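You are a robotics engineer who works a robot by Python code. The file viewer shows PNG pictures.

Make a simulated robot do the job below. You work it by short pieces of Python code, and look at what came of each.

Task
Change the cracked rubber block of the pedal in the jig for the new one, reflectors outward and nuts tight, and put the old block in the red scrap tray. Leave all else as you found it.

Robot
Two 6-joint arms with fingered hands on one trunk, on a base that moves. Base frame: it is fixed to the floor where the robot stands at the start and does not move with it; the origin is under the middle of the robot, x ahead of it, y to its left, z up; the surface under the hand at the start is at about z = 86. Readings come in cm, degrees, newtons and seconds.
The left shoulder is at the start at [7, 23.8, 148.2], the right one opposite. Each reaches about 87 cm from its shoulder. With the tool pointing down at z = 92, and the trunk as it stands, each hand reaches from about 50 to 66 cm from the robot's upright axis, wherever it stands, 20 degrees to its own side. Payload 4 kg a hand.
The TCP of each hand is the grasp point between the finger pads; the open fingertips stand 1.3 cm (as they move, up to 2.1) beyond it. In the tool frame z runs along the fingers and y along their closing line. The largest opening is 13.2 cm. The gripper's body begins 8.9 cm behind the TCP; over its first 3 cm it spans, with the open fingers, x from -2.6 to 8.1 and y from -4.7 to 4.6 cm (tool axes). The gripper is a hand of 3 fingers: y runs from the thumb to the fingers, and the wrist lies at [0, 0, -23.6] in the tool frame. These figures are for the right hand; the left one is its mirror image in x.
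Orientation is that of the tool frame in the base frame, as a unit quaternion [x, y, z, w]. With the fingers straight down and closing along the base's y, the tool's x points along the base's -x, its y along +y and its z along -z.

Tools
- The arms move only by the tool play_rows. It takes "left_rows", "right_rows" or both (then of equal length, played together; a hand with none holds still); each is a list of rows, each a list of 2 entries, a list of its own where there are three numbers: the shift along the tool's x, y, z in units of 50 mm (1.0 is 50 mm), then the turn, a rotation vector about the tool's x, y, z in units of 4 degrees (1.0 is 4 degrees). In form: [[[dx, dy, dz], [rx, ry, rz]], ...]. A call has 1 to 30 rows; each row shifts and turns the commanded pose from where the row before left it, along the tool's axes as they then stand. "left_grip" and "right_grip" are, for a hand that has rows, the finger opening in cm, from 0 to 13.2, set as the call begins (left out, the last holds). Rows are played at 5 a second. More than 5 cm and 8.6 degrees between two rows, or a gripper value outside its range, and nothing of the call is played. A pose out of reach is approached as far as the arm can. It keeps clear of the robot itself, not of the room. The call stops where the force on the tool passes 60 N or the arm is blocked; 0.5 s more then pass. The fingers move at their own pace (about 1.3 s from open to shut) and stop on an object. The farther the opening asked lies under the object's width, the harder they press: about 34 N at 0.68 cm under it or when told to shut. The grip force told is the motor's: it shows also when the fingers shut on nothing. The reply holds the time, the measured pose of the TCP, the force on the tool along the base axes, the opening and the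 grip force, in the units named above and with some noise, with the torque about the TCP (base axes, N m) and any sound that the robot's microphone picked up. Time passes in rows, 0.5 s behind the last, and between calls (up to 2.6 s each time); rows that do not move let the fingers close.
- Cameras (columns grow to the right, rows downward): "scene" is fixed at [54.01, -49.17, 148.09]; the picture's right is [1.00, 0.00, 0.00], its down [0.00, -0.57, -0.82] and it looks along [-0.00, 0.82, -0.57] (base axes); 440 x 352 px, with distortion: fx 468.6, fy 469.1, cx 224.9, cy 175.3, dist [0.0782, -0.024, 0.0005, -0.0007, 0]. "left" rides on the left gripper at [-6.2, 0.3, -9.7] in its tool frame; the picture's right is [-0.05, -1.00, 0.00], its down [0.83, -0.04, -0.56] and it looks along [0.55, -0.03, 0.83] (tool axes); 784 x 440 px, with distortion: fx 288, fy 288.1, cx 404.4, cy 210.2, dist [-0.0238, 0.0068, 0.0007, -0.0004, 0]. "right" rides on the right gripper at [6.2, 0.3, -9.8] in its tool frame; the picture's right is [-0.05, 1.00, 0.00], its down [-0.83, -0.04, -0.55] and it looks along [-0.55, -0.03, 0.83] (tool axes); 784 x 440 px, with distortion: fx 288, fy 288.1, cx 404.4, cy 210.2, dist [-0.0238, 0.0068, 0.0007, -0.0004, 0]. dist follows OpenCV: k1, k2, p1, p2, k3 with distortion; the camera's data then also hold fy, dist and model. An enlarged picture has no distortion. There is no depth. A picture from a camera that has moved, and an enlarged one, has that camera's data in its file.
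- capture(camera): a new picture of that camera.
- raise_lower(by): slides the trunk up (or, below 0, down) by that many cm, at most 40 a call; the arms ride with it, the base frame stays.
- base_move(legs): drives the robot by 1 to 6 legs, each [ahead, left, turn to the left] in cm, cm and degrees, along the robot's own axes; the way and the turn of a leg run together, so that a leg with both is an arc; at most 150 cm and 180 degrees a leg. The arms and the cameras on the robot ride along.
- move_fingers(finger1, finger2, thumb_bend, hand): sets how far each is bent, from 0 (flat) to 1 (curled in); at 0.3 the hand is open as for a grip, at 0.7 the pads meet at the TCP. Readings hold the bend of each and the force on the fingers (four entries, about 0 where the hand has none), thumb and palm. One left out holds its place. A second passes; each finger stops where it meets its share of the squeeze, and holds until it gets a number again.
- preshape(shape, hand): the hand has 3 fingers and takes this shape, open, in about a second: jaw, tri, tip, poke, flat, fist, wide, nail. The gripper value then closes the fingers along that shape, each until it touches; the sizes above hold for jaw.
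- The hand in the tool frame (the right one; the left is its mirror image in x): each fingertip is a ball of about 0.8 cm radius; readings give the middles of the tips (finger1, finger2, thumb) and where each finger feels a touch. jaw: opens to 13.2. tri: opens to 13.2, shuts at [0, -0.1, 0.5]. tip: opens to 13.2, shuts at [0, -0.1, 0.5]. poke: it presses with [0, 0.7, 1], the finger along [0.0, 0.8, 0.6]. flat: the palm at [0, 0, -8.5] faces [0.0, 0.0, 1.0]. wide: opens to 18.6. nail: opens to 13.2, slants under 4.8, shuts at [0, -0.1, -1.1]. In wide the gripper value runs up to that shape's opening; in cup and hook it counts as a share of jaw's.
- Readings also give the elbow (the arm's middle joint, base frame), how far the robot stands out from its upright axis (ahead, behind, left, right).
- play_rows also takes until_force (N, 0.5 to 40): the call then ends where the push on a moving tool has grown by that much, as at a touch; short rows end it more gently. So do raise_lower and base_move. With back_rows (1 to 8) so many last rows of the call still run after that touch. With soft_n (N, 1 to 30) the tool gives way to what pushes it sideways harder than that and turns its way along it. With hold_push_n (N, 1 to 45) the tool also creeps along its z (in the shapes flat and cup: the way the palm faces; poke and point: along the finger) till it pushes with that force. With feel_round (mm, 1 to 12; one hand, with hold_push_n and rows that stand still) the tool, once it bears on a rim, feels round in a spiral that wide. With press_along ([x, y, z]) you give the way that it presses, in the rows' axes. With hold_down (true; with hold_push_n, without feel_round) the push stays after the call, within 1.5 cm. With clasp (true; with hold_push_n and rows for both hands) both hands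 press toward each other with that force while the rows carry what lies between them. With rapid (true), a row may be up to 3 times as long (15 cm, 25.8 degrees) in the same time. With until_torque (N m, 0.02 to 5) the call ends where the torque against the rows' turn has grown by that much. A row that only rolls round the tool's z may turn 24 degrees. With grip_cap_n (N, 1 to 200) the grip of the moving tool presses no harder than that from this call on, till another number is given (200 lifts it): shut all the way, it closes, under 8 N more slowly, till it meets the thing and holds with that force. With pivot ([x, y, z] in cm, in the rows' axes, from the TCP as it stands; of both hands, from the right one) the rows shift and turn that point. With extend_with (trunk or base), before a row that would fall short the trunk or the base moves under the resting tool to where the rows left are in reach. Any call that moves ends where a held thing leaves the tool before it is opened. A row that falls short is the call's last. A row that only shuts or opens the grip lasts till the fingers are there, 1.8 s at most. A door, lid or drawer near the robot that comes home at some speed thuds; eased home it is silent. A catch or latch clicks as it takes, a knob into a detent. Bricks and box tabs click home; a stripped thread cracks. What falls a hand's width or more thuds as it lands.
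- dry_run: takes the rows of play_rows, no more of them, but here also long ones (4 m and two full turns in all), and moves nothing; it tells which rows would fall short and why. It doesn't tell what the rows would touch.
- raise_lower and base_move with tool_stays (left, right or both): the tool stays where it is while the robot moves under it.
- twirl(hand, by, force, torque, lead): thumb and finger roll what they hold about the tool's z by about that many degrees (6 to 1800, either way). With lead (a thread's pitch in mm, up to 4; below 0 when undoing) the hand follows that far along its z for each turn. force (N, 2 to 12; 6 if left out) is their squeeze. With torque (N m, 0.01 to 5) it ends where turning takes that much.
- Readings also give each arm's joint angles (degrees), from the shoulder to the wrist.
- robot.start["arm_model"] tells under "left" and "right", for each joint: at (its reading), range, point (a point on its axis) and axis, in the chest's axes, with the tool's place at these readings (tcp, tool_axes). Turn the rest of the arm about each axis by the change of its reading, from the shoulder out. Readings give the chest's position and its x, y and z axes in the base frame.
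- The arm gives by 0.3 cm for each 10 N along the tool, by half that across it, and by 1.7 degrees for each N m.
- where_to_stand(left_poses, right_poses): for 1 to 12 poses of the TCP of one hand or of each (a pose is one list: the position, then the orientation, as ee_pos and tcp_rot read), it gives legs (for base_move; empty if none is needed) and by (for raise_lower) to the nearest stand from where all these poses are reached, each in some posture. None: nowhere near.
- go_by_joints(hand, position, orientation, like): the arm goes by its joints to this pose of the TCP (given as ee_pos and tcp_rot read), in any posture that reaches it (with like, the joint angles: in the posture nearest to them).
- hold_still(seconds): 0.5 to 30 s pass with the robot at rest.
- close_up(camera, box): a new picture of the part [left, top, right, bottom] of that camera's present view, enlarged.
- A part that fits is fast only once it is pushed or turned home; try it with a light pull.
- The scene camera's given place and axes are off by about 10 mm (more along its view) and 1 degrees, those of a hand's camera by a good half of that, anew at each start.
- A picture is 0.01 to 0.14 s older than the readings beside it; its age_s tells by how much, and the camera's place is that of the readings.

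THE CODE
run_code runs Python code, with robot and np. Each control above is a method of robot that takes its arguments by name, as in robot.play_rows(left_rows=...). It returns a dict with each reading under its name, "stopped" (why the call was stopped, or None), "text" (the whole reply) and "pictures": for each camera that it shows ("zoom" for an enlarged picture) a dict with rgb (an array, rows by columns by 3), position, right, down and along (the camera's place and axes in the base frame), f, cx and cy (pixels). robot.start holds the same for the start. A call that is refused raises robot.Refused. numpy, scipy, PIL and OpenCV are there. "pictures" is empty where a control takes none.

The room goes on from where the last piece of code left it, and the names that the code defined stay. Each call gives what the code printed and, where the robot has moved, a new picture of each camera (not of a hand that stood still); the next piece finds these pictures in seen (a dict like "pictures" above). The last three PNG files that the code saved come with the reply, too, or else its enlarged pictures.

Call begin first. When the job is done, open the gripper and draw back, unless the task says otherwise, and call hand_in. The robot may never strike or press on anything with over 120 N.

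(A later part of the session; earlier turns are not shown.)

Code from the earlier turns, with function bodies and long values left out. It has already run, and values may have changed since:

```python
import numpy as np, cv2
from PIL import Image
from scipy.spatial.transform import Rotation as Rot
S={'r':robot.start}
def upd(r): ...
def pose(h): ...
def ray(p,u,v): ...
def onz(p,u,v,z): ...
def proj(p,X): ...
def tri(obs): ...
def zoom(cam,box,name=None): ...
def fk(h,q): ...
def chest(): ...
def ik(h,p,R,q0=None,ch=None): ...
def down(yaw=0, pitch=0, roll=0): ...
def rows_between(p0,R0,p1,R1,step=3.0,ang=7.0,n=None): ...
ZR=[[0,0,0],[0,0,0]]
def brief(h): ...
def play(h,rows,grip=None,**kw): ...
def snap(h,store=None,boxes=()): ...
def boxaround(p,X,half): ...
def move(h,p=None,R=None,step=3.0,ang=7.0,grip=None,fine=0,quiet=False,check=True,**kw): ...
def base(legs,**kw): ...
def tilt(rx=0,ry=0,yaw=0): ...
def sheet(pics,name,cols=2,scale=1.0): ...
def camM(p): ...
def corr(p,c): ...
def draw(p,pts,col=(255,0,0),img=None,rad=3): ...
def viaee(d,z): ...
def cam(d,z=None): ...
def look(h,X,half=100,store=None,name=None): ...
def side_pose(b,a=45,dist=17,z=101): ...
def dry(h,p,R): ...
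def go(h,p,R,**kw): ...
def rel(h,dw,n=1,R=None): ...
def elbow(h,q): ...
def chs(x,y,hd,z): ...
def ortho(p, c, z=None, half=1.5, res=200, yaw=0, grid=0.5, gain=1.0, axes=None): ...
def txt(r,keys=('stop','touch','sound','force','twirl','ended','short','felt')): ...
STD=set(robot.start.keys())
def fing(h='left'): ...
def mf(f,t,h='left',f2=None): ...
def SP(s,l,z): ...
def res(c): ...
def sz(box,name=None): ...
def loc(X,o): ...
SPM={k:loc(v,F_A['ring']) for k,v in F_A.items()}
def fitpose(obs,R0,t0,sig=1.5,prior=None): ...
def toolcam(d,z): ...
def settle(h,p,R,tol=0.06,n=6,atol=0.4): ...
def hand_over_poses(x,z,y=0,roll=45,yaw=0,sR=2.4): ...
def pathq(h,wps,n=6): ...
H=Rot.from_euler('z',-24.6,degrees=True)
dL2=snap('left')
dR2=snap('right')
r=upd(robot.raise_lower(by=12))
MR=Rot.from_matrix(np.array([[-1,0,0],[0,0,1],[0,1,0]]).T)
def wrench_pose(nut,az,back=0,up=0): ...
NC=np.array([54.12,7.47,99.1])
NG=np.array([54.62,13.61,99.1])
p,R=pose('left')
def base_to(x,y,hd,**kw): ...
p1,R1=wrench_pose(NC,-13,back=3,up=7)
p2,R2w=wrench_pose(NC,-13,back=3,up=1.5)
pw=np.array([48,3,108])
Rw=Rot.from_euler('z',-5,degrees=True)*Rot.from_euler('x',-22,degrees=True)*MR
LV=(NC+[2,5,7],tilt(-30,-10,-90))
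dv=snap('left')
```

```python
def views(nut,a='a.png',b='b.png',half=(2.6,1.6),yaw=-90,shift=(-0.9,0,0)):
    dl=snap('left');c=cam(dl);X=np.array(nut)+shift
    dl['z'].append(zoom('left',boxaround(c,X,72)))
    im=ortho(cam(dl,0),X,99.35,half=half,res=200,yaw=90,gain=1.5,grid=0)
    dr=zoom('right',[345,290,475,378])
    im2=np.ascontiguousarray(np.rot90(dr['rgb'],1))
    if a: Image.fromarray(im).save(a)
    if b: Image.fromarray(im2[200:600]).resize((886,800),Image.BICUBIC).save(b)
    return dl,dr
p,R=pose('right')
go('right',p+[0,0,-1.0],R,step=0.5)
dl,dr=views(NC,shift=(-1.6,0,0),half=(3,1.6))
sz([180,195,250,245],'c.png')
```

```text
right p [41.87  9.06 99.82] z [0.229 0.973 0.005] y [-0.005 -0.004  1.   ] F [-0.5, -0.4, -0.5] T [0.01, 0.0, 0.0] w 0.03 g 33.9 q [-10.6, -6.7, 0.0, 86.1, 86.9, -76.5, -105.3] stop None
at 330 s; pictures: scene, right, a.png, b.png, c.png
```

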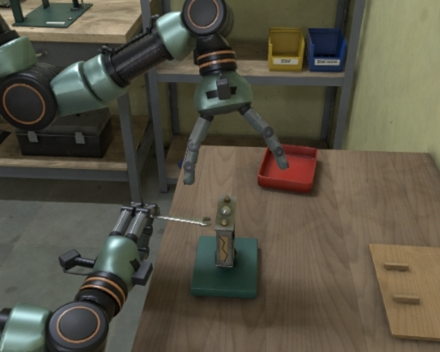

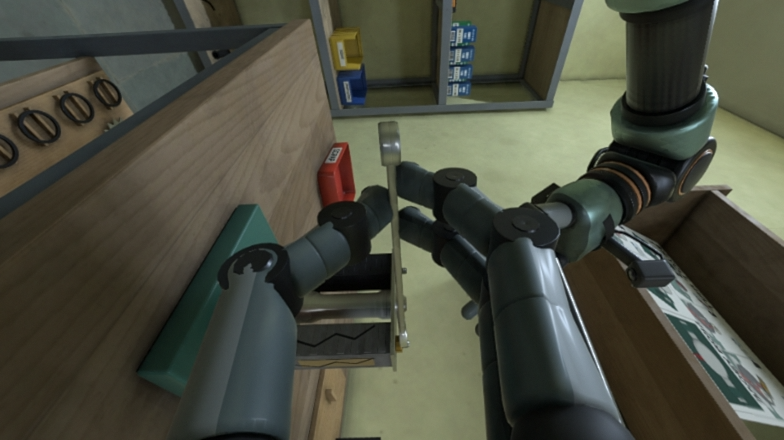

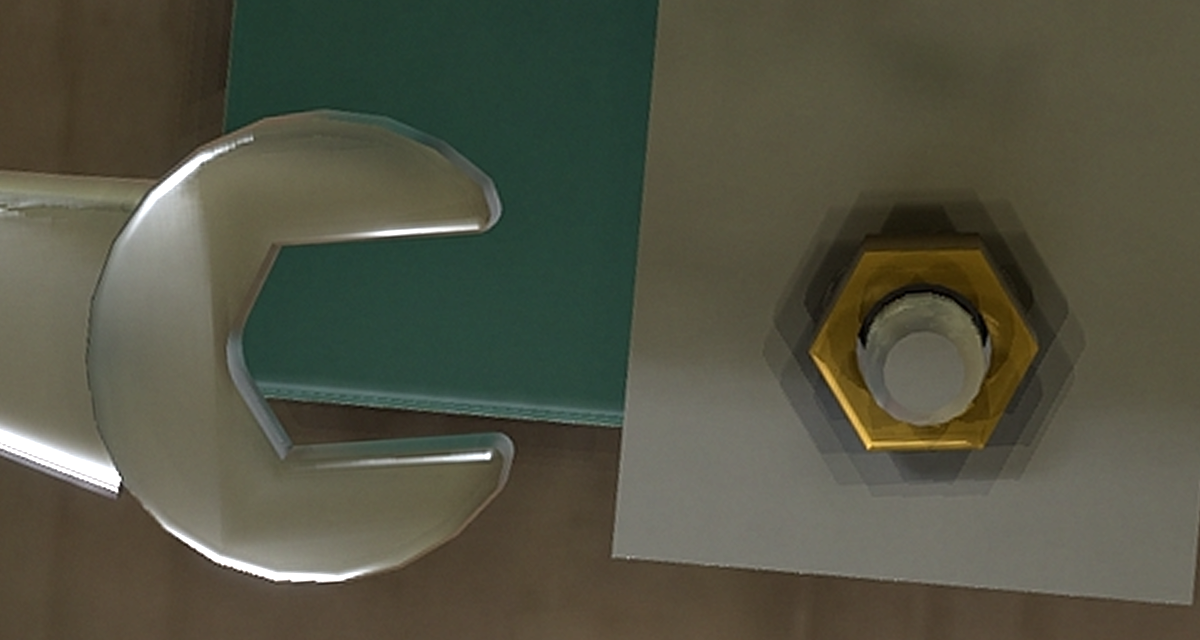

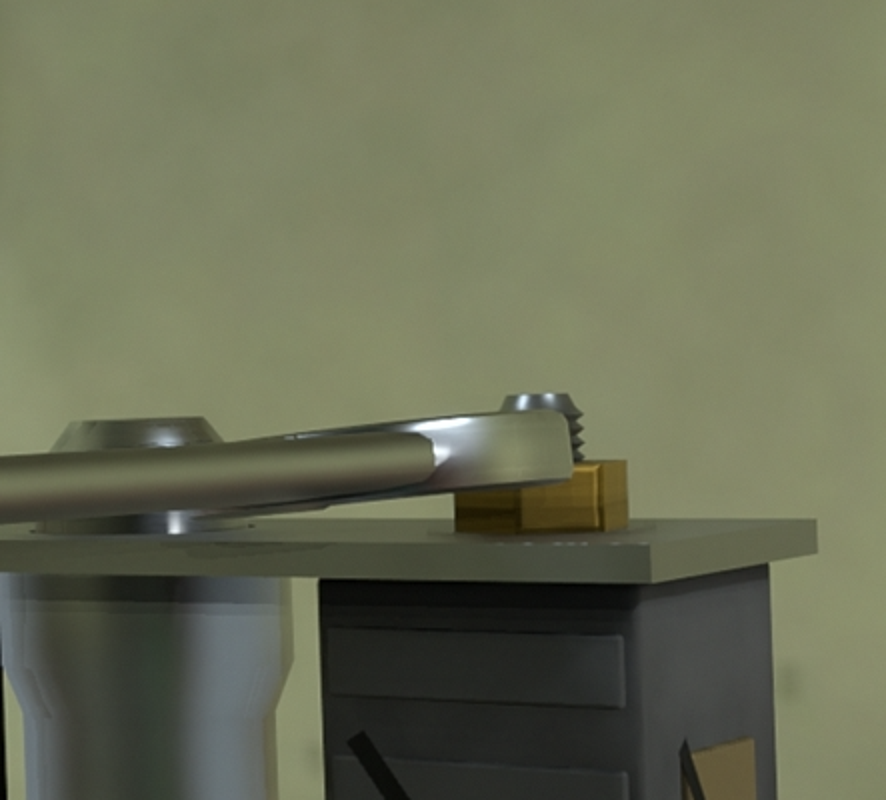

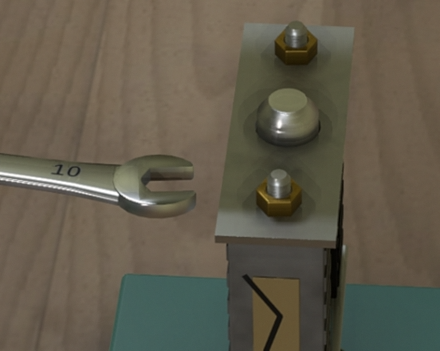

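```python
r=upd(robot.raise_lower(by=-4,tool_stays='both'));brief('right');brief('left')
MR=Rot.from_euler('x',7,degrees=True)*Rot.from_matrix(np.array([[-1,0,0],[0,0,1],[0,1,0]]).T)
NUT_T=np.array([-9.69,-0.1,0.5])   # seat of the jaw in the right tool frame (first guess)
def wp(seat,az):
    R=Rot.from_euler('z',az,degrees=True)*MR
    return np.array(seat)-R.apply(NUT_T),R
def seat_now():
    p,R=pose('right');s=(R*MR.inv()).apply([1,0,0]);return p+R.apply(NUT_T),np.degrees(np.arctan2(s[1],s[0]))
st,az=seat_now();print(st,az)
go('right',*wp(st+[0.5,0,0],-14),ang=2,fine=1);fing('right')
dl,dr=views(NC,shift=(-1.4,0,0),half=(3,1.6));print(seat_now())
```

```text
right p [41.85  9.05 99.79] z [0.229 0.973 0.01 ] y [-0.003 -0.01   1.   ] F [-0.3, -0.2, -0.1] T [-0.02, -0.02, 0.03] w 0.03 g 34.9 q [-12.5, -7.7, 0.0, 94.5, 84.8, -77.3, -98.4] stop None
left p [ 55.92  12.34 106.33] z [ 0.162 -0.497 -0.852] y [0.986 0.05  0.159] F [-0.2, 0.0, 0.1] T [0.01, -0.01, 0.02] w 13.15 g 0.1 q [23.4, -10.6, 0.0, 102.0, 21.1, -112.2, 13.6] stop None
[51.39734124  7.31915335 99.69755973] -13.235160900338595
right p [42.5   9.07 99.77] z [0.244 0.962 0.126] y [-0.036 -0.121  0.992] F [0.5, 0.1, -0.5] T [0.02, 0.04, 0.0] w 0.03 g 33.8 q [-10.7, -7.2, 0.0, 87.7, 93.4, -77.4, -105.5] stop None
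  w 0.03 g 33.8 tips [[1.21, 0.61, 0.4], [-1.22, 0.65, 0.4], [0.02, -0.81, 0.3]] ff [16.0, 15.6, 0.0, 0.0, 32.0, 0.0] touch ['right_touch: [[1.19, 0.09, 0.37], [-1.07, 0.06, 0.37], [-0.01, -0.24, 0.44]]'] []
(array([51.99642147,  7.17434806, 99.77805639]), np.float64(-14.270328227445907))
at 334 s; pictures: scene, right, a.png, b.png
```

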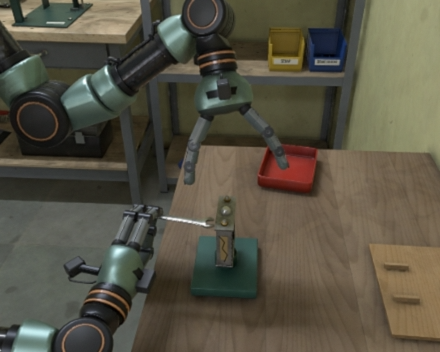

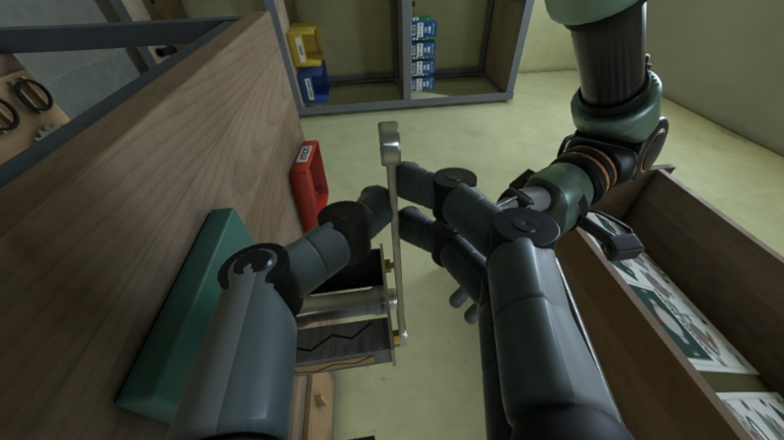

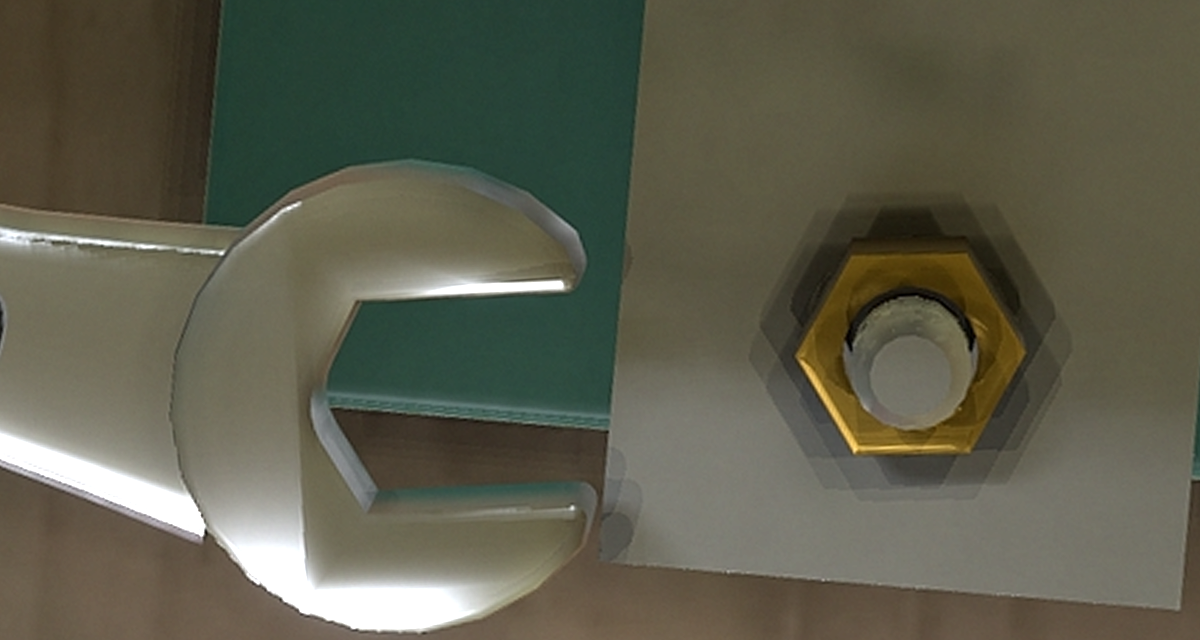

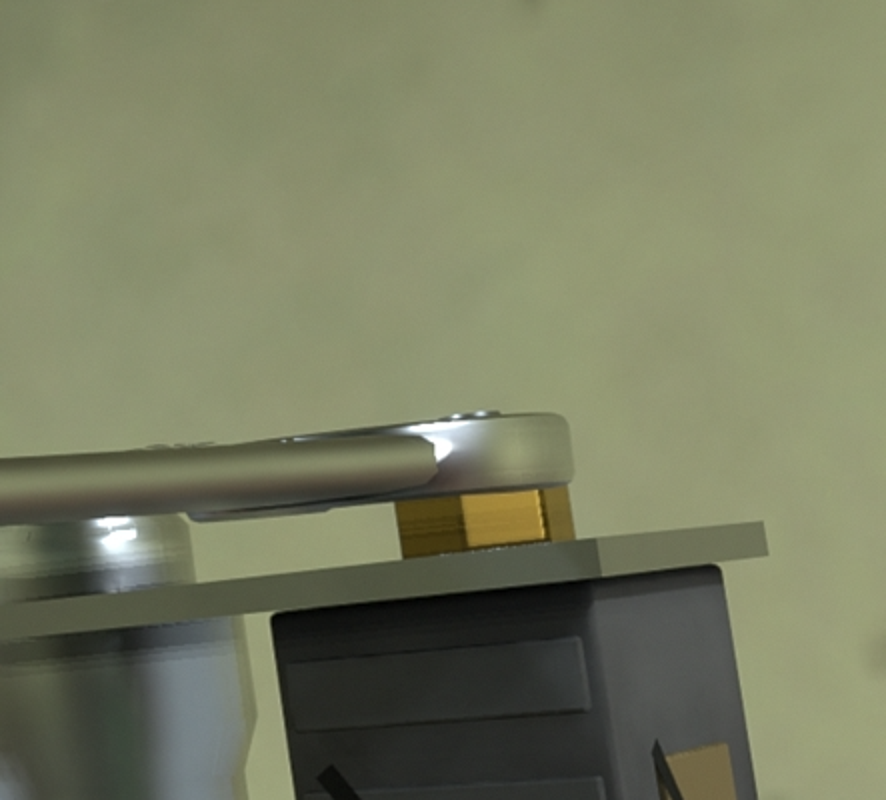

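```python
NCs=np.array([54.37,7.33,99.44]);AZ=-15.8
def jd(az): return Rot.from_euler('z',az+15,degrees=True).apply([1,0,0])
def seat_settle(seat,az,tol=0.06,n=5,**kw):
    for k in range(n):
        st,a=seat_now();e=np.array(seat)-st;da=az-a
        if np.linalg.norm(e)<tol and abs(da)<0.6: break
        p,R=pose('right');Rn=wp(seat,az)[1]
        if np.degrees((R.inv()*Rn).magnitude())<0.7: Rn=R
        pn=st+0.85*e-Rn.apply(NUT_T)
        r=play('right',rows_between(p,R,pn,Rn,0.4,1.5)+[ZR],**kw)
        if r['stopped']: break
    st,a=seat_now();print('seat',st.round(2),round(a,1),'F',S['r']['right_contact_force'])
seat_settle(NCs-1.5*jd(AZ)+[0,0,0.3],AZ)
seat_settle(NCs-1.5*jd(AZ),AZ)
dl,dr=views(NC,shift=(-1.0,0,0),half=(2.6,1.6));fing('right')
```

```text
seat [52.84  7.37 99.77] -15.6 F [0.2, 0.4, 0.2]
seat [52.8   7.3  99.34] -15.6 F [0.0, -0.1, 0.1]
  w 0.02 g 33.8 tips [[1.21, 0.61, 0.4], [-1.22, 0.65, 0.4], [0.02, -0.81, 0.3]] ff [16.0, 15.7, 0.0, 0.0, 32.0, 0.0] touch ['right_touch: [[1.18, 0.13, 0.4], [-1.09, 0.1, 0.36], [-0.01, -0.21, 0.42]]'] []
at 339 s; pictures: scene, right, a.png, b.png
```

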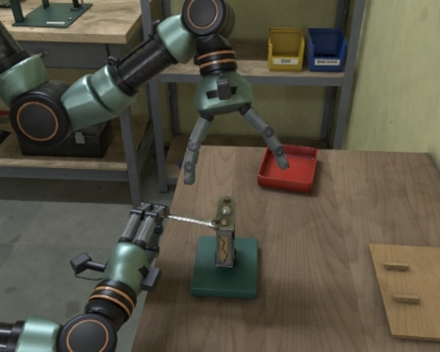

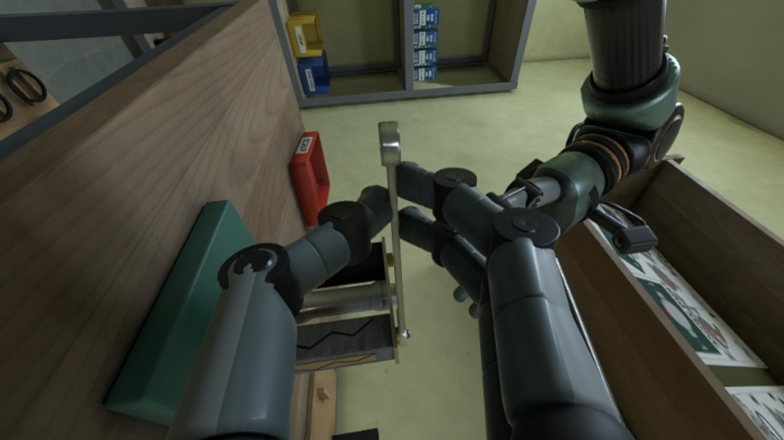

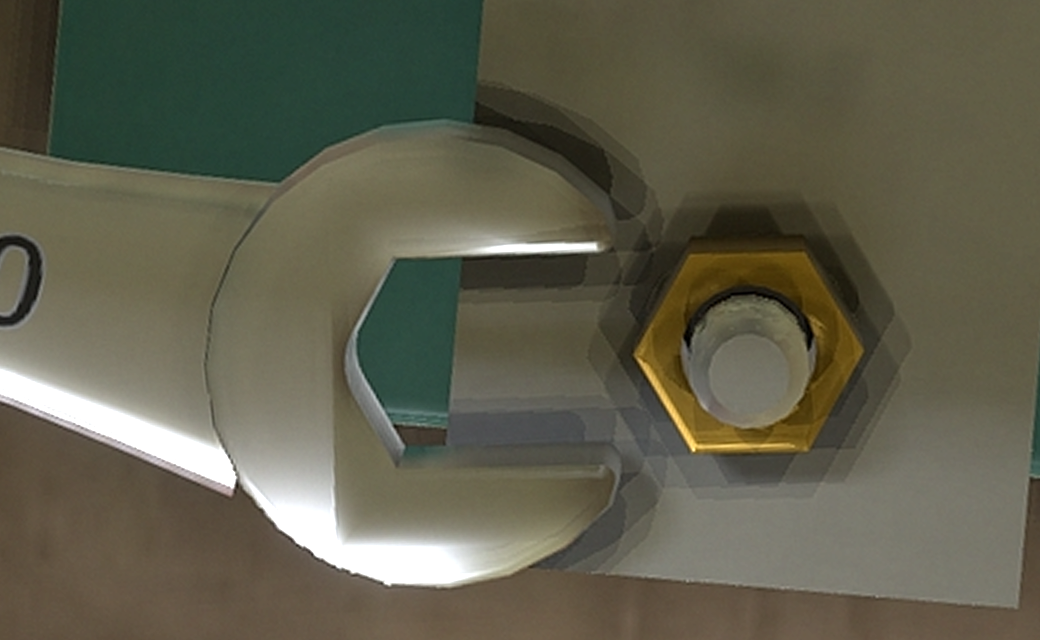

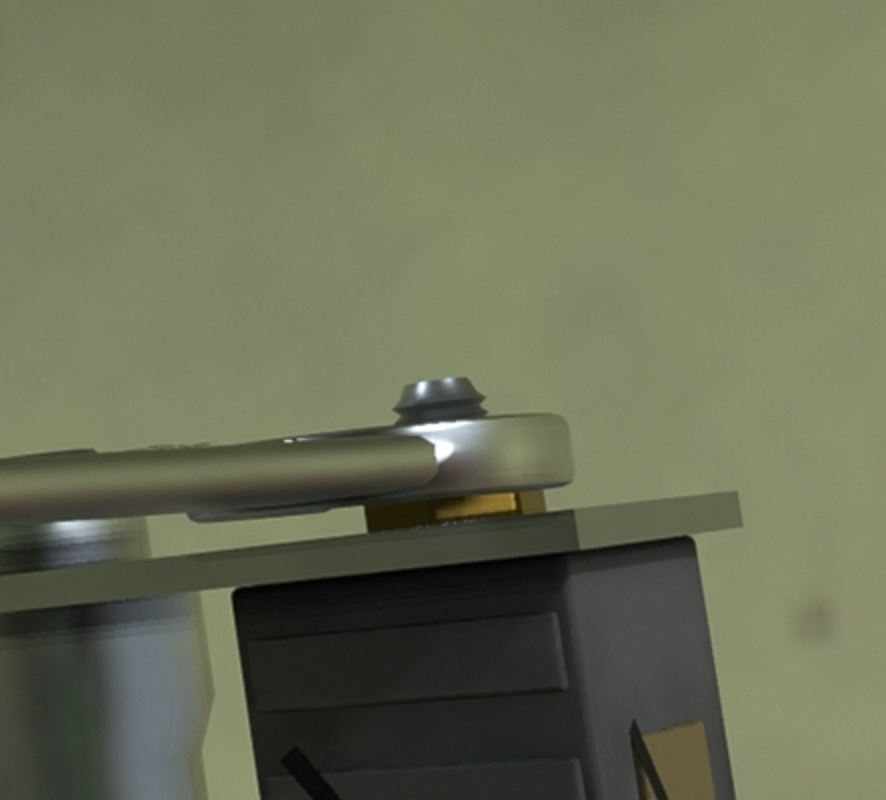

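```python
r=play('right',rel('right',[0,0,-0.18],n=1)+[ZR])
r=play('right',rel('right',1.75*jd(AZ+0.5)+[0,0.03,0],n=14),until_force=4);brief('right');print(seat_now());fing('right')
dl,dr=views(NC,shift=(-0.6,0,0),half=(2.2,1.6))
```

```text
STOPPED stopped in row 14 (right hand): the force on the tool changed by as much as was asked; the commanded pose now lies on the row's line, as far along as the tool got
right p [44.81  9.53 99.49] z [0.268 0.956 0.12 ] y [-0.027 -0.117  0.993] F [-0.8, 0.6, -1.1] T [0.01, 0.0, 0.02] w 0.04 g 34.0 q [-7.5, -7.8, 0.0, 84.6, 92.9, -75.4, -105.1] stop stopped in row 14 (right hand): the force on the tool changed by as much as was asked; the commanded pose now lies on the row's line, as far along as the tool got
(array([54.27903248,  7.41206502, 99.40125646]), np.float64(-15.611274804143125))
  w 0.04 g 34.0 tips [[1.21, 0.61, 0.4], [-1.22, 0.65, 0.4], [0.02, -0.81, 0.3]] ff [16.4, 15.7, 0.0, 0.0, 32.4, 0.0] touch ['right_touch: [[1.2, 0.11, 0.41], [-0.99, 0.1, 0.48], [-0.02, -0.29, 0.31]]'] []
at 344 s; pictures: scene, right, a.png, b.png
```

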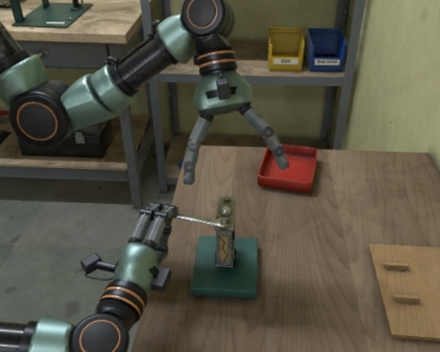

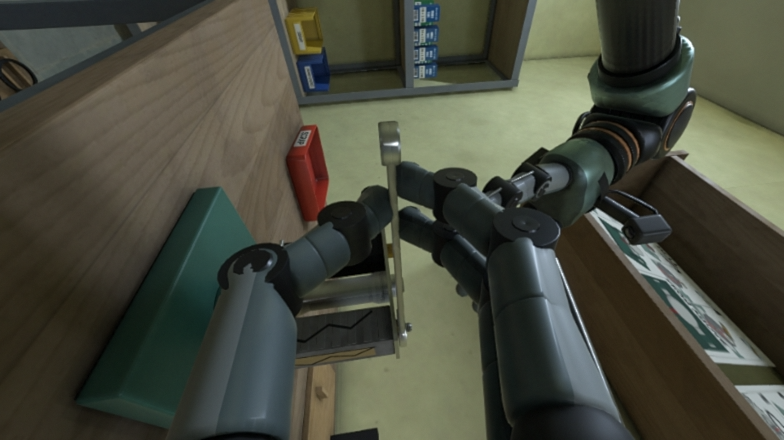

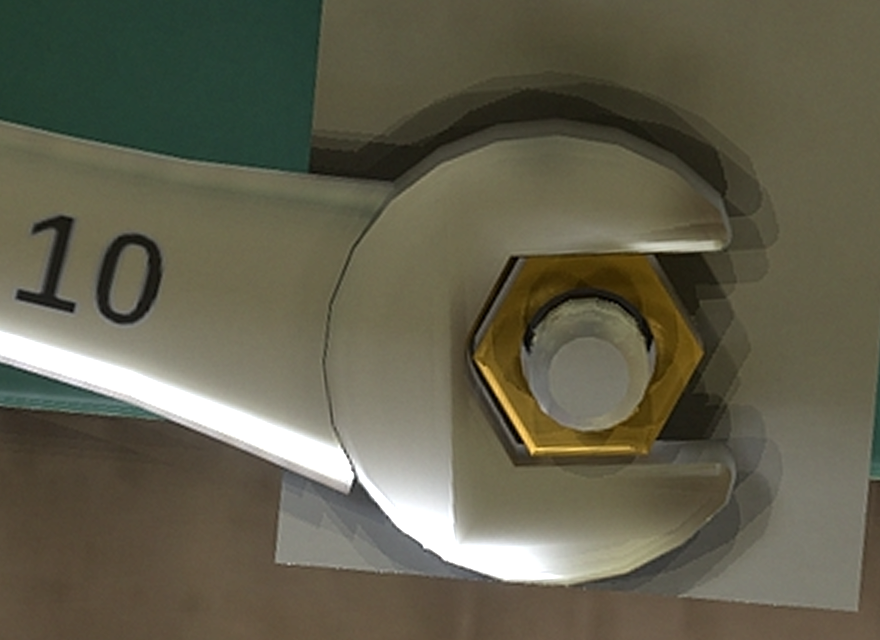

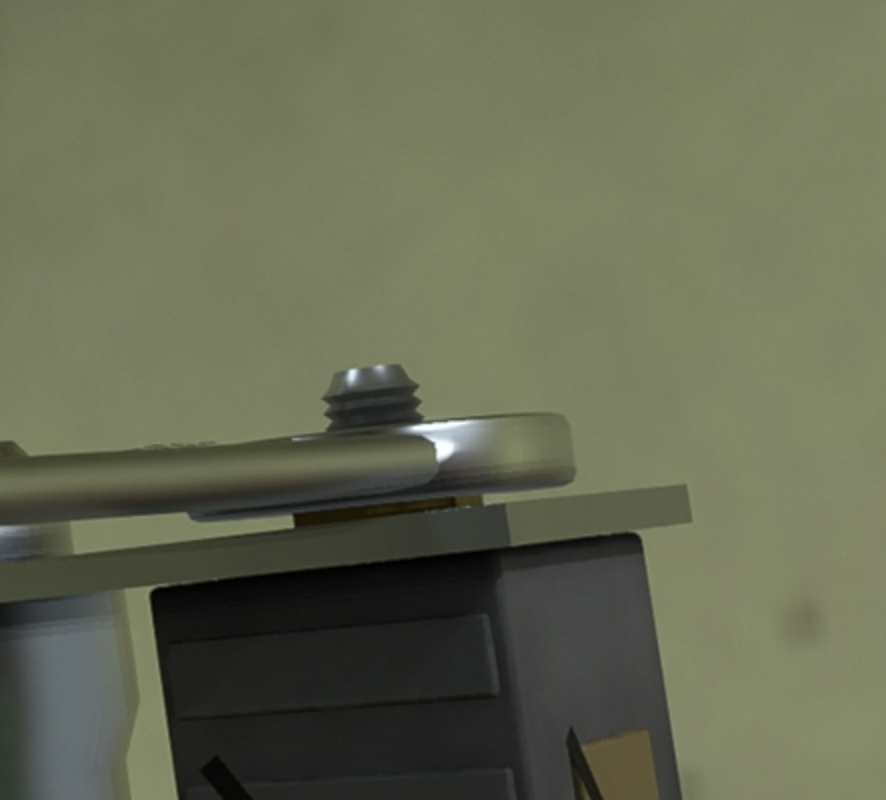

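```python
def nut_torque():
    r=S['r'];p,R=pose('right');F=np.array(r.get('right_mean force') if 'right_mean force' in r['text'] else r['right_contact_force']);T=np.array(r['right_wrist_torque'])
    arm=-R.apply(NUT_T)/100
    return -(T+np.cross(arm,F))[2],F
def turn(deg,n=2,still=3,**kw):
    p,R=pose('right');ax=R.inv().apply([0,0,1])
    rows=[[[0,0,0],(ax*deg/n/4).tolist()]]*n+[ZR]*still
    r=play('right',rows,pivot=NUT_T.tolist(),**kw)
    tq,F=nut_torque();st,a=seat_now();t=np.array(r['right_fingertips'])
    snd=[l for l in r['text'].split('\n') if l.split(':')[0] not in STD and 'touch' not in l and 'mean force' not in l and 'joints allow' not in l]
    print('az %.1f tq %.2f F %s seat %s tipz %s ff %s'%(a,tq,F.round(1),st.round(2),t[:,2],np.array(r['right_finger forces'])[[0,1,4]]),snd)
    return tq,r
def nut_angle(dl,nut,show=None):
    im=ortho(cam(dl,0),nut,99.35,half=1.2,res=200,yaw=90,gain=1.5,grid=0);return im
r=play('right',rel('right',[0.05,0,-0.22],n=1)+[ZR]*3);print(nut_torque(),seat_now())
ims=[]
for k in range(5):
    tq,r=turn(2)
    if abs(tq)>1.5 or r['stopped']: break
dl,dr=views(NC,shift=(-0.6,0,0),half=(2.2,1.6));fing('right')
```

```text
(np.float64(-0.0656951103095071), array([-2.73,  0.23,  0.65])) (array([54.36192655,  7.55448566, 99.22572453]), np.float64(-15.53598053058958))
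az -13.6 tq -0.02 F [-3.3  0.6  0.2] seat [54.48  7.42 99.17] tipz [0.4  0.48 0.3 ] ff [15.3 17.3 32. ] []
az -11.8 tq 0.03 F [-3.4  0.8  0.3] seat [54.21  7.51 99.33] tipz [0.4  0.48 0.3 ] ff [15.6 16.8 32.3] []
az -9.8 tq 0.07 F [-2.9  1.1  0.3] seat [54.24  7.45 99.24] tipz [0.4  0.48 0.3 ] ff [15.3 17.1 32.3] []
az -7.9 tq 0.04 F [-3.4  0.8  0.3] seat [54.21  7.41 99.27] tipz [0.4  0.48 0.3 ] ff [15.4 17.3 32.2] []
az -5.4 tq 0.01 F [-3.3  0.6  0.5] seat [54.19  7.43 99.17] tipz [0.4  0.48 0.3 ] ff [15.3 17.4 32. ] []
  w 0.04 g 34.0 tips [[1.21, 0.61, 0.4], [-1.21, 0.66, 0.48], [0.02, -0.81, 0.3]] ff [15.3, 17.4, 0.0, 0.0, 32.2, 0.1] touch ['right_touch: [[1.07, 0.06, 0.49], [-1.2, 0.09, 0.4], [-0.06, -0.17, 0.41]]'] []
at 351 s; pictures: scene, right, a.png, b.png
```

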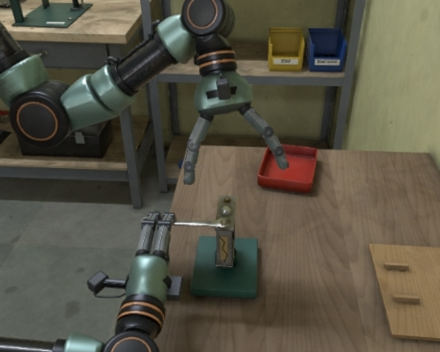

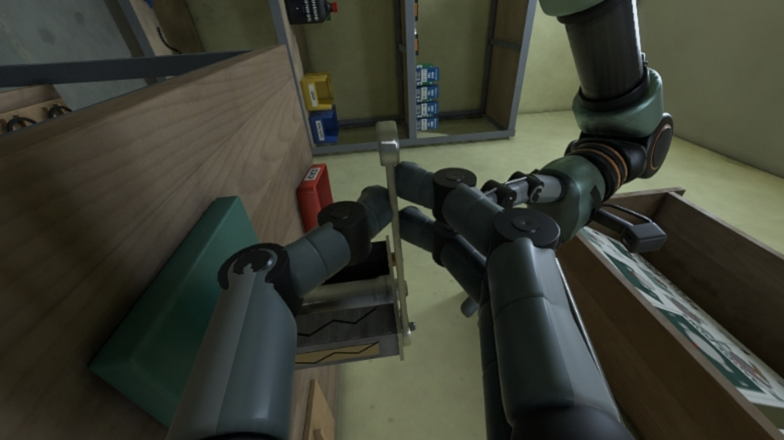

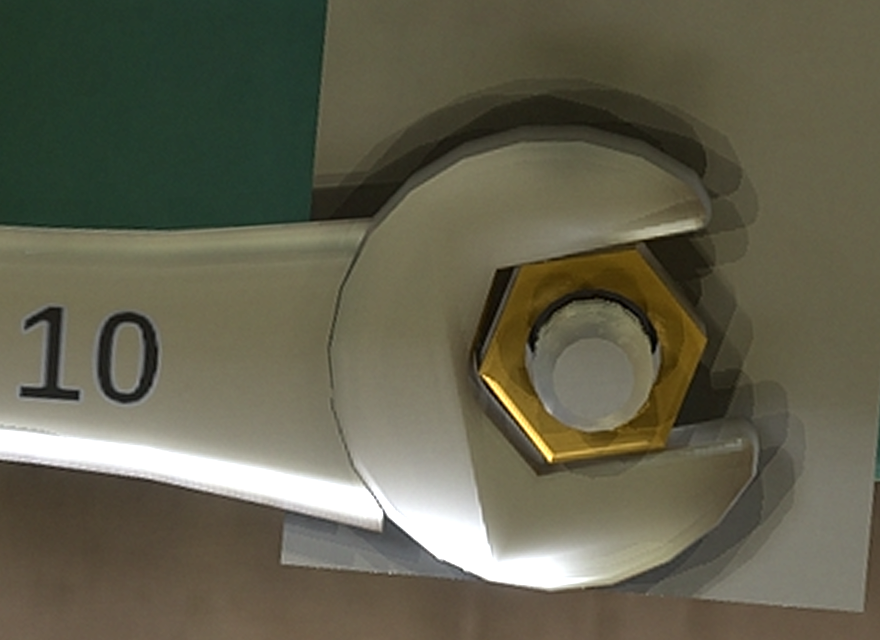

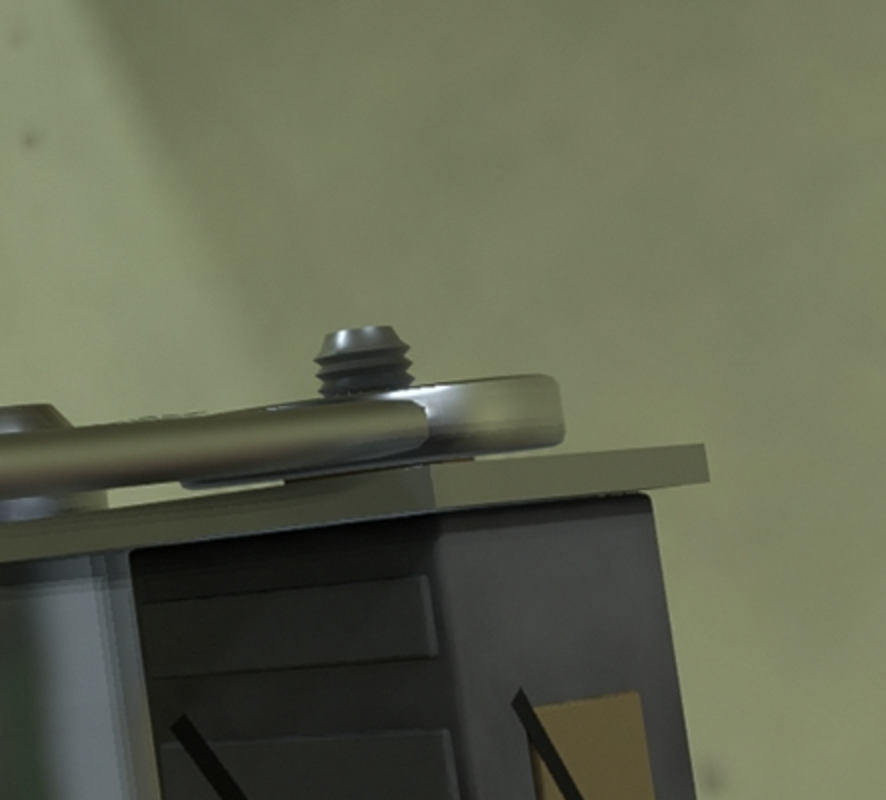

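```python
ims=[]
for k in range(12):
    tq,r=turn(-2,still=2)
    if abs(tq)>0.7 or r['stopped']: break
dl,dr=views(NC,shift=(-0.6,0,0),half=(2.2,1.6));fing('right')
```

```text
az -7.4 tq 0.01 F [-3.7  0.4  0.2] seat [54.4   7.45 99.27] tipz [0.4  0.48 0.3 ] ff [15.7 16.9 32.4] []
az -9.5 tq -0.02 F [-3.4 -0.   0.3] seat [54.36  7.45 99.15] tipz [0.4  0.48 0.3 ] ff [15.3 17.7 32.3] []
az -11.5 tq 0.02 F [-2.9  0.6  0.5] seat [54.31  7.29 99.2 ] tipz [0.4  0.48 0.3 ] ff [15.7 16.8 32.4] []
az -13.5 tq -0.06 F [-3.1  0.5 -0.2] seat [54.23  7.37 99.17] tipz [0.4  0.48 0.3 ] ff [15.8 16.8 32.5] []
az -15.5 tq -0.11 F [-5.3  0.6 -0.3] seat [54.25  7.18 99.15] tipz [0.4  0.48 0.3 ] ff [15.8 17.  32.5] []
az -17.8 tq -0.03 F [-2.9  0.3 -0.2] seat [54.43  7.3  99.18] tipz [0.4  0.48 0.3 ] ff [15.9 16.8 32.6] []
az -19.3 tq -0.07 F [-2.5  0.2  0.1] seat [54.23  7.3  99.22] tipz [0.4  0.48 0.3 ] ff [15.3 17.5 32.5] []
az -20.1 tq -0.11 F [-4.2  0.4  0.1] seat [54.31  7.4  99.16] tipz [0.4  0.47 0.3 ] ff [15.3 17.5 32.6] []
az -20.1 tq -0.11 F [-4.2  0.5 -0.3] seat [54.31  7.4  99.16] tipz [0.4  0.47 0.3 ] ff [15.3 17.5 32.6] []
az -20.1 tq -0.10 F [-4.5  0.4  0.4] seat [54.31  7.4  99.16] tipz [0.4  0.47 0.3 ] ff [15.3 17.4 32.6] []
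az -20.1 tq -0.08 F [-4.7  0.8 -0.1] seat [54.31  7.4  99.16] tipz [0.4  0.47 0.3 ] ff [15.3 17.5 32.6] []
az -20.1 tq -0.07 F [-4.8  0.8  0.4] seat [54.31  7.4  99.16] tipz [0.4  0.47 0.3 ] ff [15.3 17.5 32.5] []
  w 0.06 g 34.3 tips [[1.21, 0.61, 0.4], [-1.16, 0.56, 0.47], [0.02, -0.81, 0.3]] ff [15.3, 17.6, 0.0, 0.0, 32.6, 0.0] touch ['right_touch: [[1.09, 0.06, 0.34], [-1.18, 0.11, 0.42], [0.01, -0.24, 0.33]]'] []
at 362 s; pictures: scene, right, a.png, b.png
```

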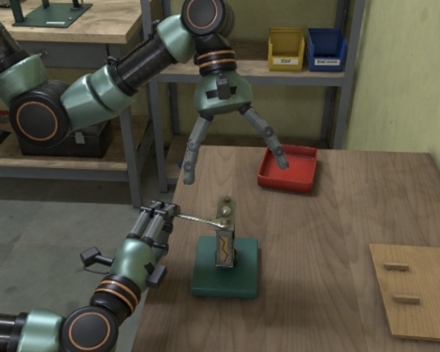

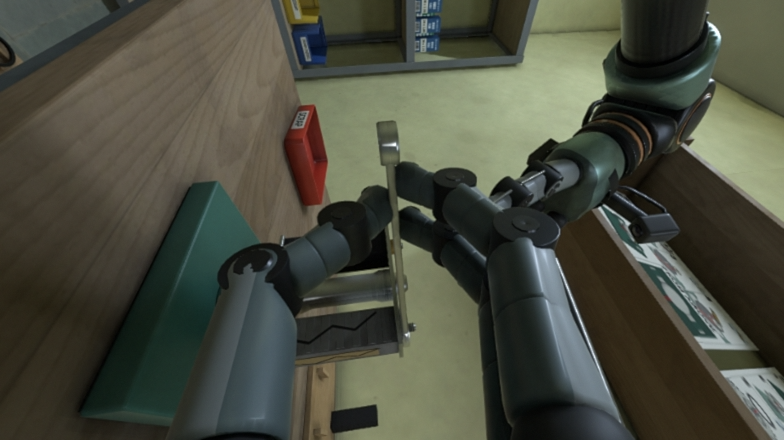

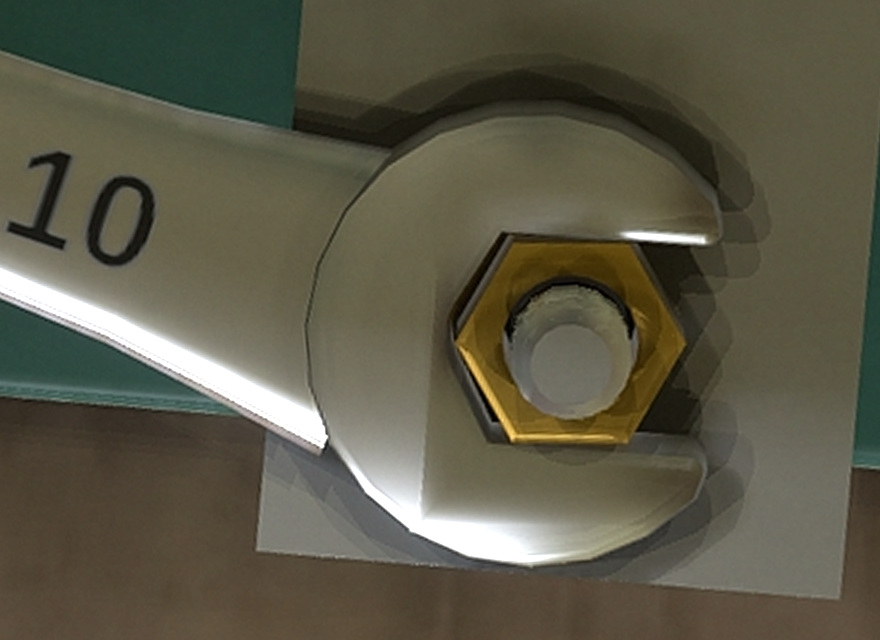

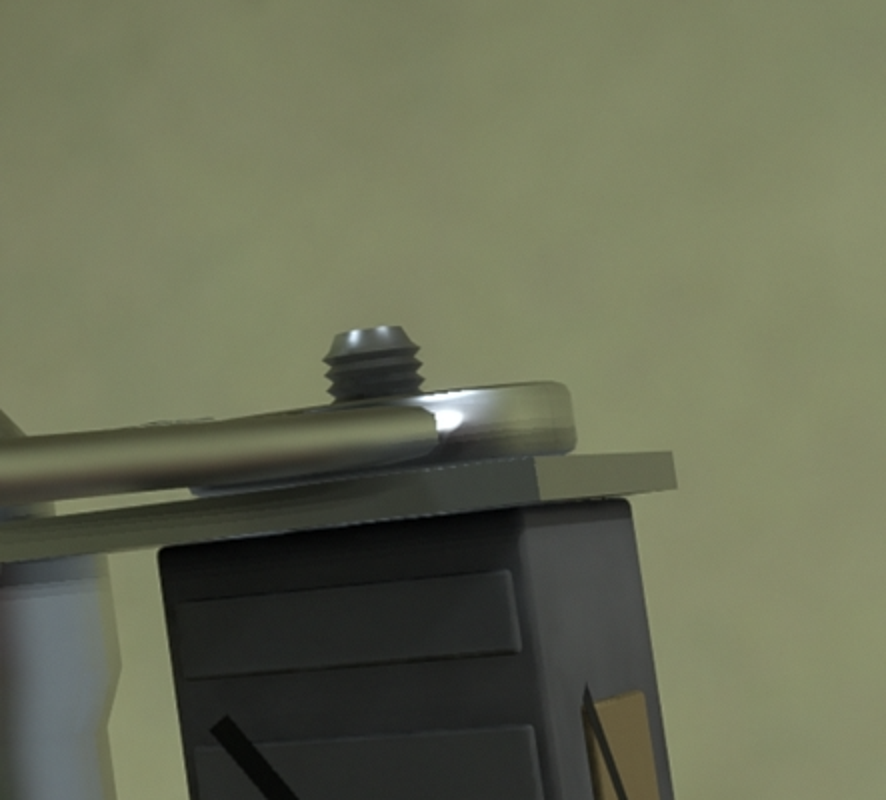

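```python
tq,r=turn(4,still=1)
r=play('right',rel('right',-2.2*jd(-16)+[0,0,0.15],n=6)+[ZR]);print(seat_now())
base_to(2,13,0,tool_stays='right');brief('right');brief('left');print(seat_now())
print(ik('left',NC+[2,11,7],tilt(-35,-10,-90)))
go('left',NC+[2,11,7],tilt(-35,-10,-90))
seat_settle(NCs-1.6*jd(AZ)+[0,0,-0.1],AZ)
dl,dr=views(NC,shift=(-1.0,0,0),half=(2.6,1.6))
```

```text
az -16.6 tq -0.07 F [-3.8  0.6 -0.3] seat [54.32  7.33 99.18] tipz [0.4  0.47 0.3 ] ff [15.6 17.1 32.5] []
(array([52.1445462 ,  7.3315283 , 99.27937889]), np.float64(-16.766036693845702))
base [1.88, 13.38, 0.2] None [2.15, 13.45, 138.53]
right p [42.78  9.61 99.57] z [0.284 0.952 0.118] y [-0.031 -0.114  0.993] F [0.1, 0.7, -1.0] T [-0.01, 0.03, -0.02] w 0.06 g 34.4 q [-11.3, 4.3, 0.0, 88.7, 105.0, -75.2, -105.0] stop None
left p [ 55.57  20.45 106.3 ] z [ 0.161 -0.496 -0.853] y [0.986 0.05  0.157] F [0.1, 0.5, 0.6] T [0.02, 0.0, 0.02] w 13.15 g 0.1 q [23.4, -10.6, 0.0, 101.9, 21.1, -112.1, 13.6] stop None
(array([52.21096888,  7.32785987, 99.5009893 ]), np.float64(-16.605997190631676))
(array([  23.51940793,  -10.48963288,    0.        ,   98.55862038,
         25.96891588, -107.85643949,   14.11241188]), 2.509283707475695e-14)
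left p [ 56.17  18.43 105.98] z [ 0.162 -0.57  -0.806] y [0.986 0.052 0.161] F [-0.1, 0.4, 1.0] T [-0.01, 0.02, 0.0] w 13.15 g 0.0 q [23.1, -10.4, 0.0, 99.3, 26.0, -108.1, 14.2] stop None
seat [52.75  7.34 99.34] -16.1 F [-0.2, -0.5, -0.5]
at 372 s; pictures: scene, right, left, a.png, b.png
```

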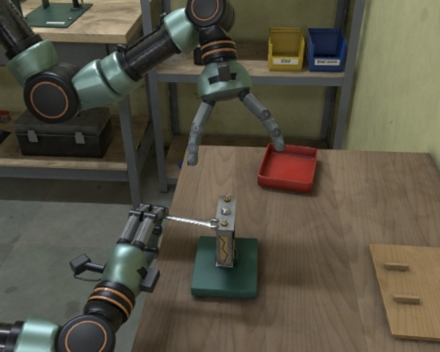

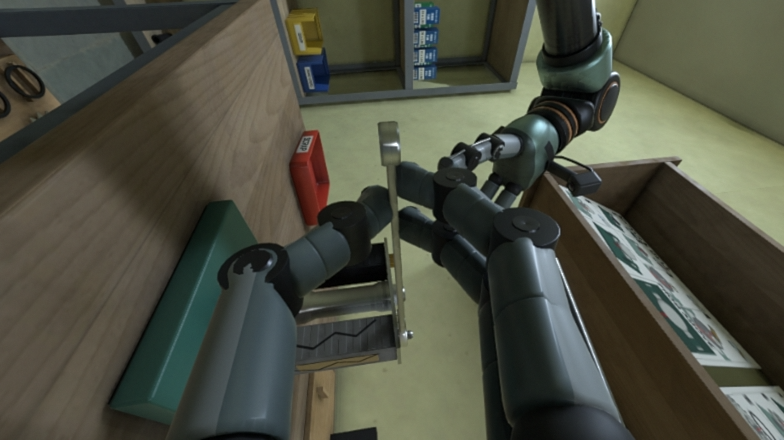

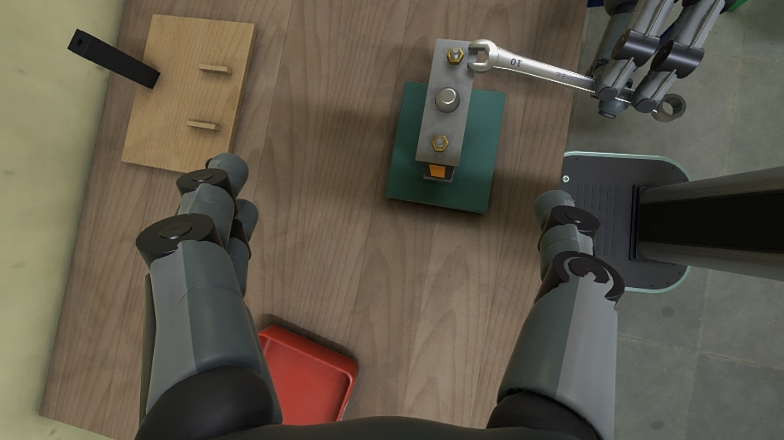

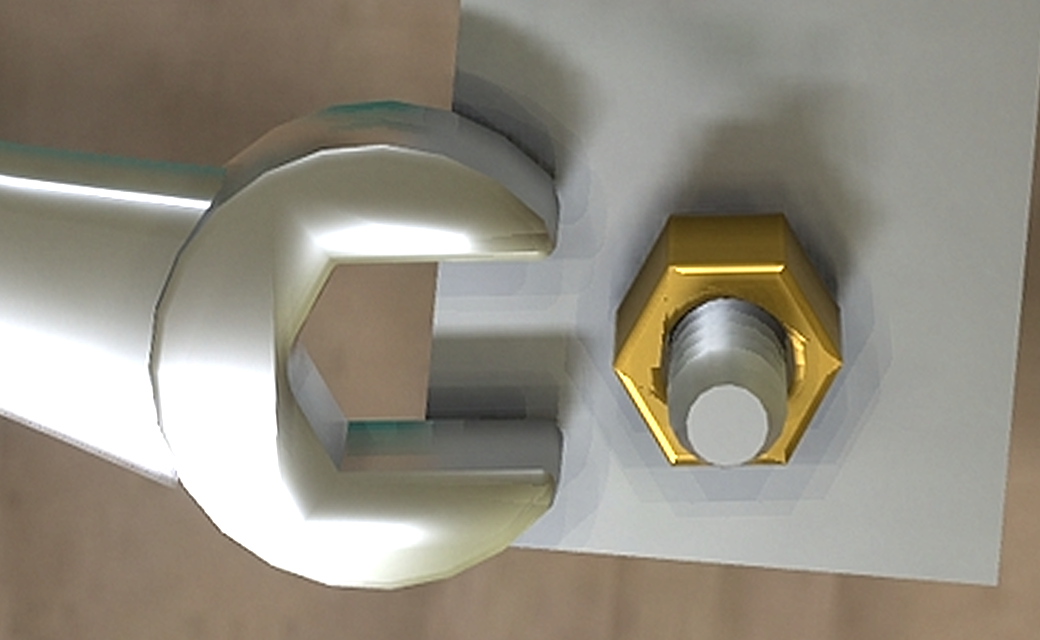

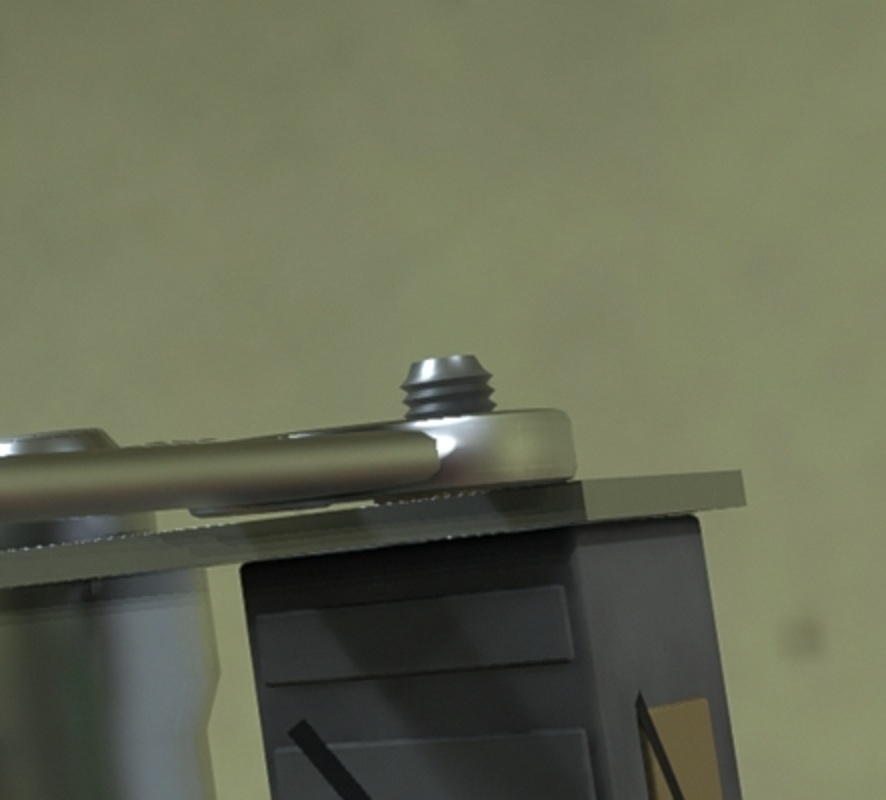

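```python
r=play('right',rel('right',2.0*jd(AZ)+[0,0.0,0.03],n=16),until_force=4);print(seat_now())
def jaw_img(nut):
    dl=snap('left');c=cam(dl);dl['z'].append(zoom('left',boxaround(c,nut,66)))
    return ortho(cam(dl,0),nut,99.35,half=(1.3,1.3),res=150,yaw=90,gain=1.3,grid=0)
ims=[jaw_img(NC)]
for k in range(9):
    tq,r=turn(-2,still=2)
    if k%2==1: ims.append(jaw_img(NC))
    if abs(tq)>0.65 or r['stopped']: break
ims.append(jaw_img(NC));sheet(ims,'a.png',3);fing('right')
```

```text
STOPPED stopped in row 7 (right hand): the force on the tool changed by as much as was asked; the commanded pose now lies on the row's line, as far along as the tool got
(array([53.3015529 ,  7.20715964, 99.38987572]), np.float64(-15.821980592227723))
az -17.8 tq 0.03 F [0.2 0.4 0.1] seat [53.24  7.36 99.15] tipz [0.4  0.47 0.3 ] ff [15.9 16.8 32.8] []
az -19.6 tq 0.08 F [-0.1  0.9 -0.1] seat [53.34  7.26 99.24] tipz [0.4  0.47 0.3 ] ff [16.  16.5 32.7] []
az -21.8 tq -0.01 F [0.2 0.4 0.1] seat [53.32  7.26 99.35] tipz [0.4  0.47 0.3 ] ff [16.1 16.7 32.7] []
az -24.0 tq -0.01 F [0.1 0.2 0.3] seat [53.21  7.36 99.27] tipz [0.4  0.47 0.3 ] ff [15.2 17.2 32.5] []
az -25.6 tq -0.04 F [-0.1  0.4 -0.8] seat [53.35  7.12 99.38] tipz [0.56 0.47 0.3 ] ff [15.7 16.4 32.6] []
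az -28.0 tq 0.04 F [-0.4  0.7  0.1] seat [53.14  7.31 99.34] tipz [0.36 0.45 0.3 ] ff [15.1 17.2 32.4] []
az -29.6 tq 0.02 F [-1.2  1.  -0.1] seat [53.23  7.32 99.27] tipz [0.36 0.38 0.3 ] ff [15.3 16.9 32.4] []
az -31.5 tq -0.00 F [-0.3  0.7 -0.3] seat [53.28  7.35 99.25] tipz [0.36 0.38 0.3 ] ff [15.3 16.9 32.3] []
az -33.6 tq -0.00 F [0.2 0.7 0.3] seat [53.2   7.34 99.24] tipz [0.36 0.49 0.3 ] ff [15.2 17.1 32.4] []
  w 0.05 g 34.6 tips [[1.22, 0.63, 0.36], [-1.24, 0.54, 0.49], [0.02, -0.81, 0.3]] ff [15.2, 17.0, 0.0, 0.1, 32.5, 0.0] touch ['right_touch: [[1.18, 0.06, 0.46], [-1.22, 0.07, 0.38], [0.01, -0.2, 0.36]]'] []
at 385 s; pictures: scene, right, a.png
```

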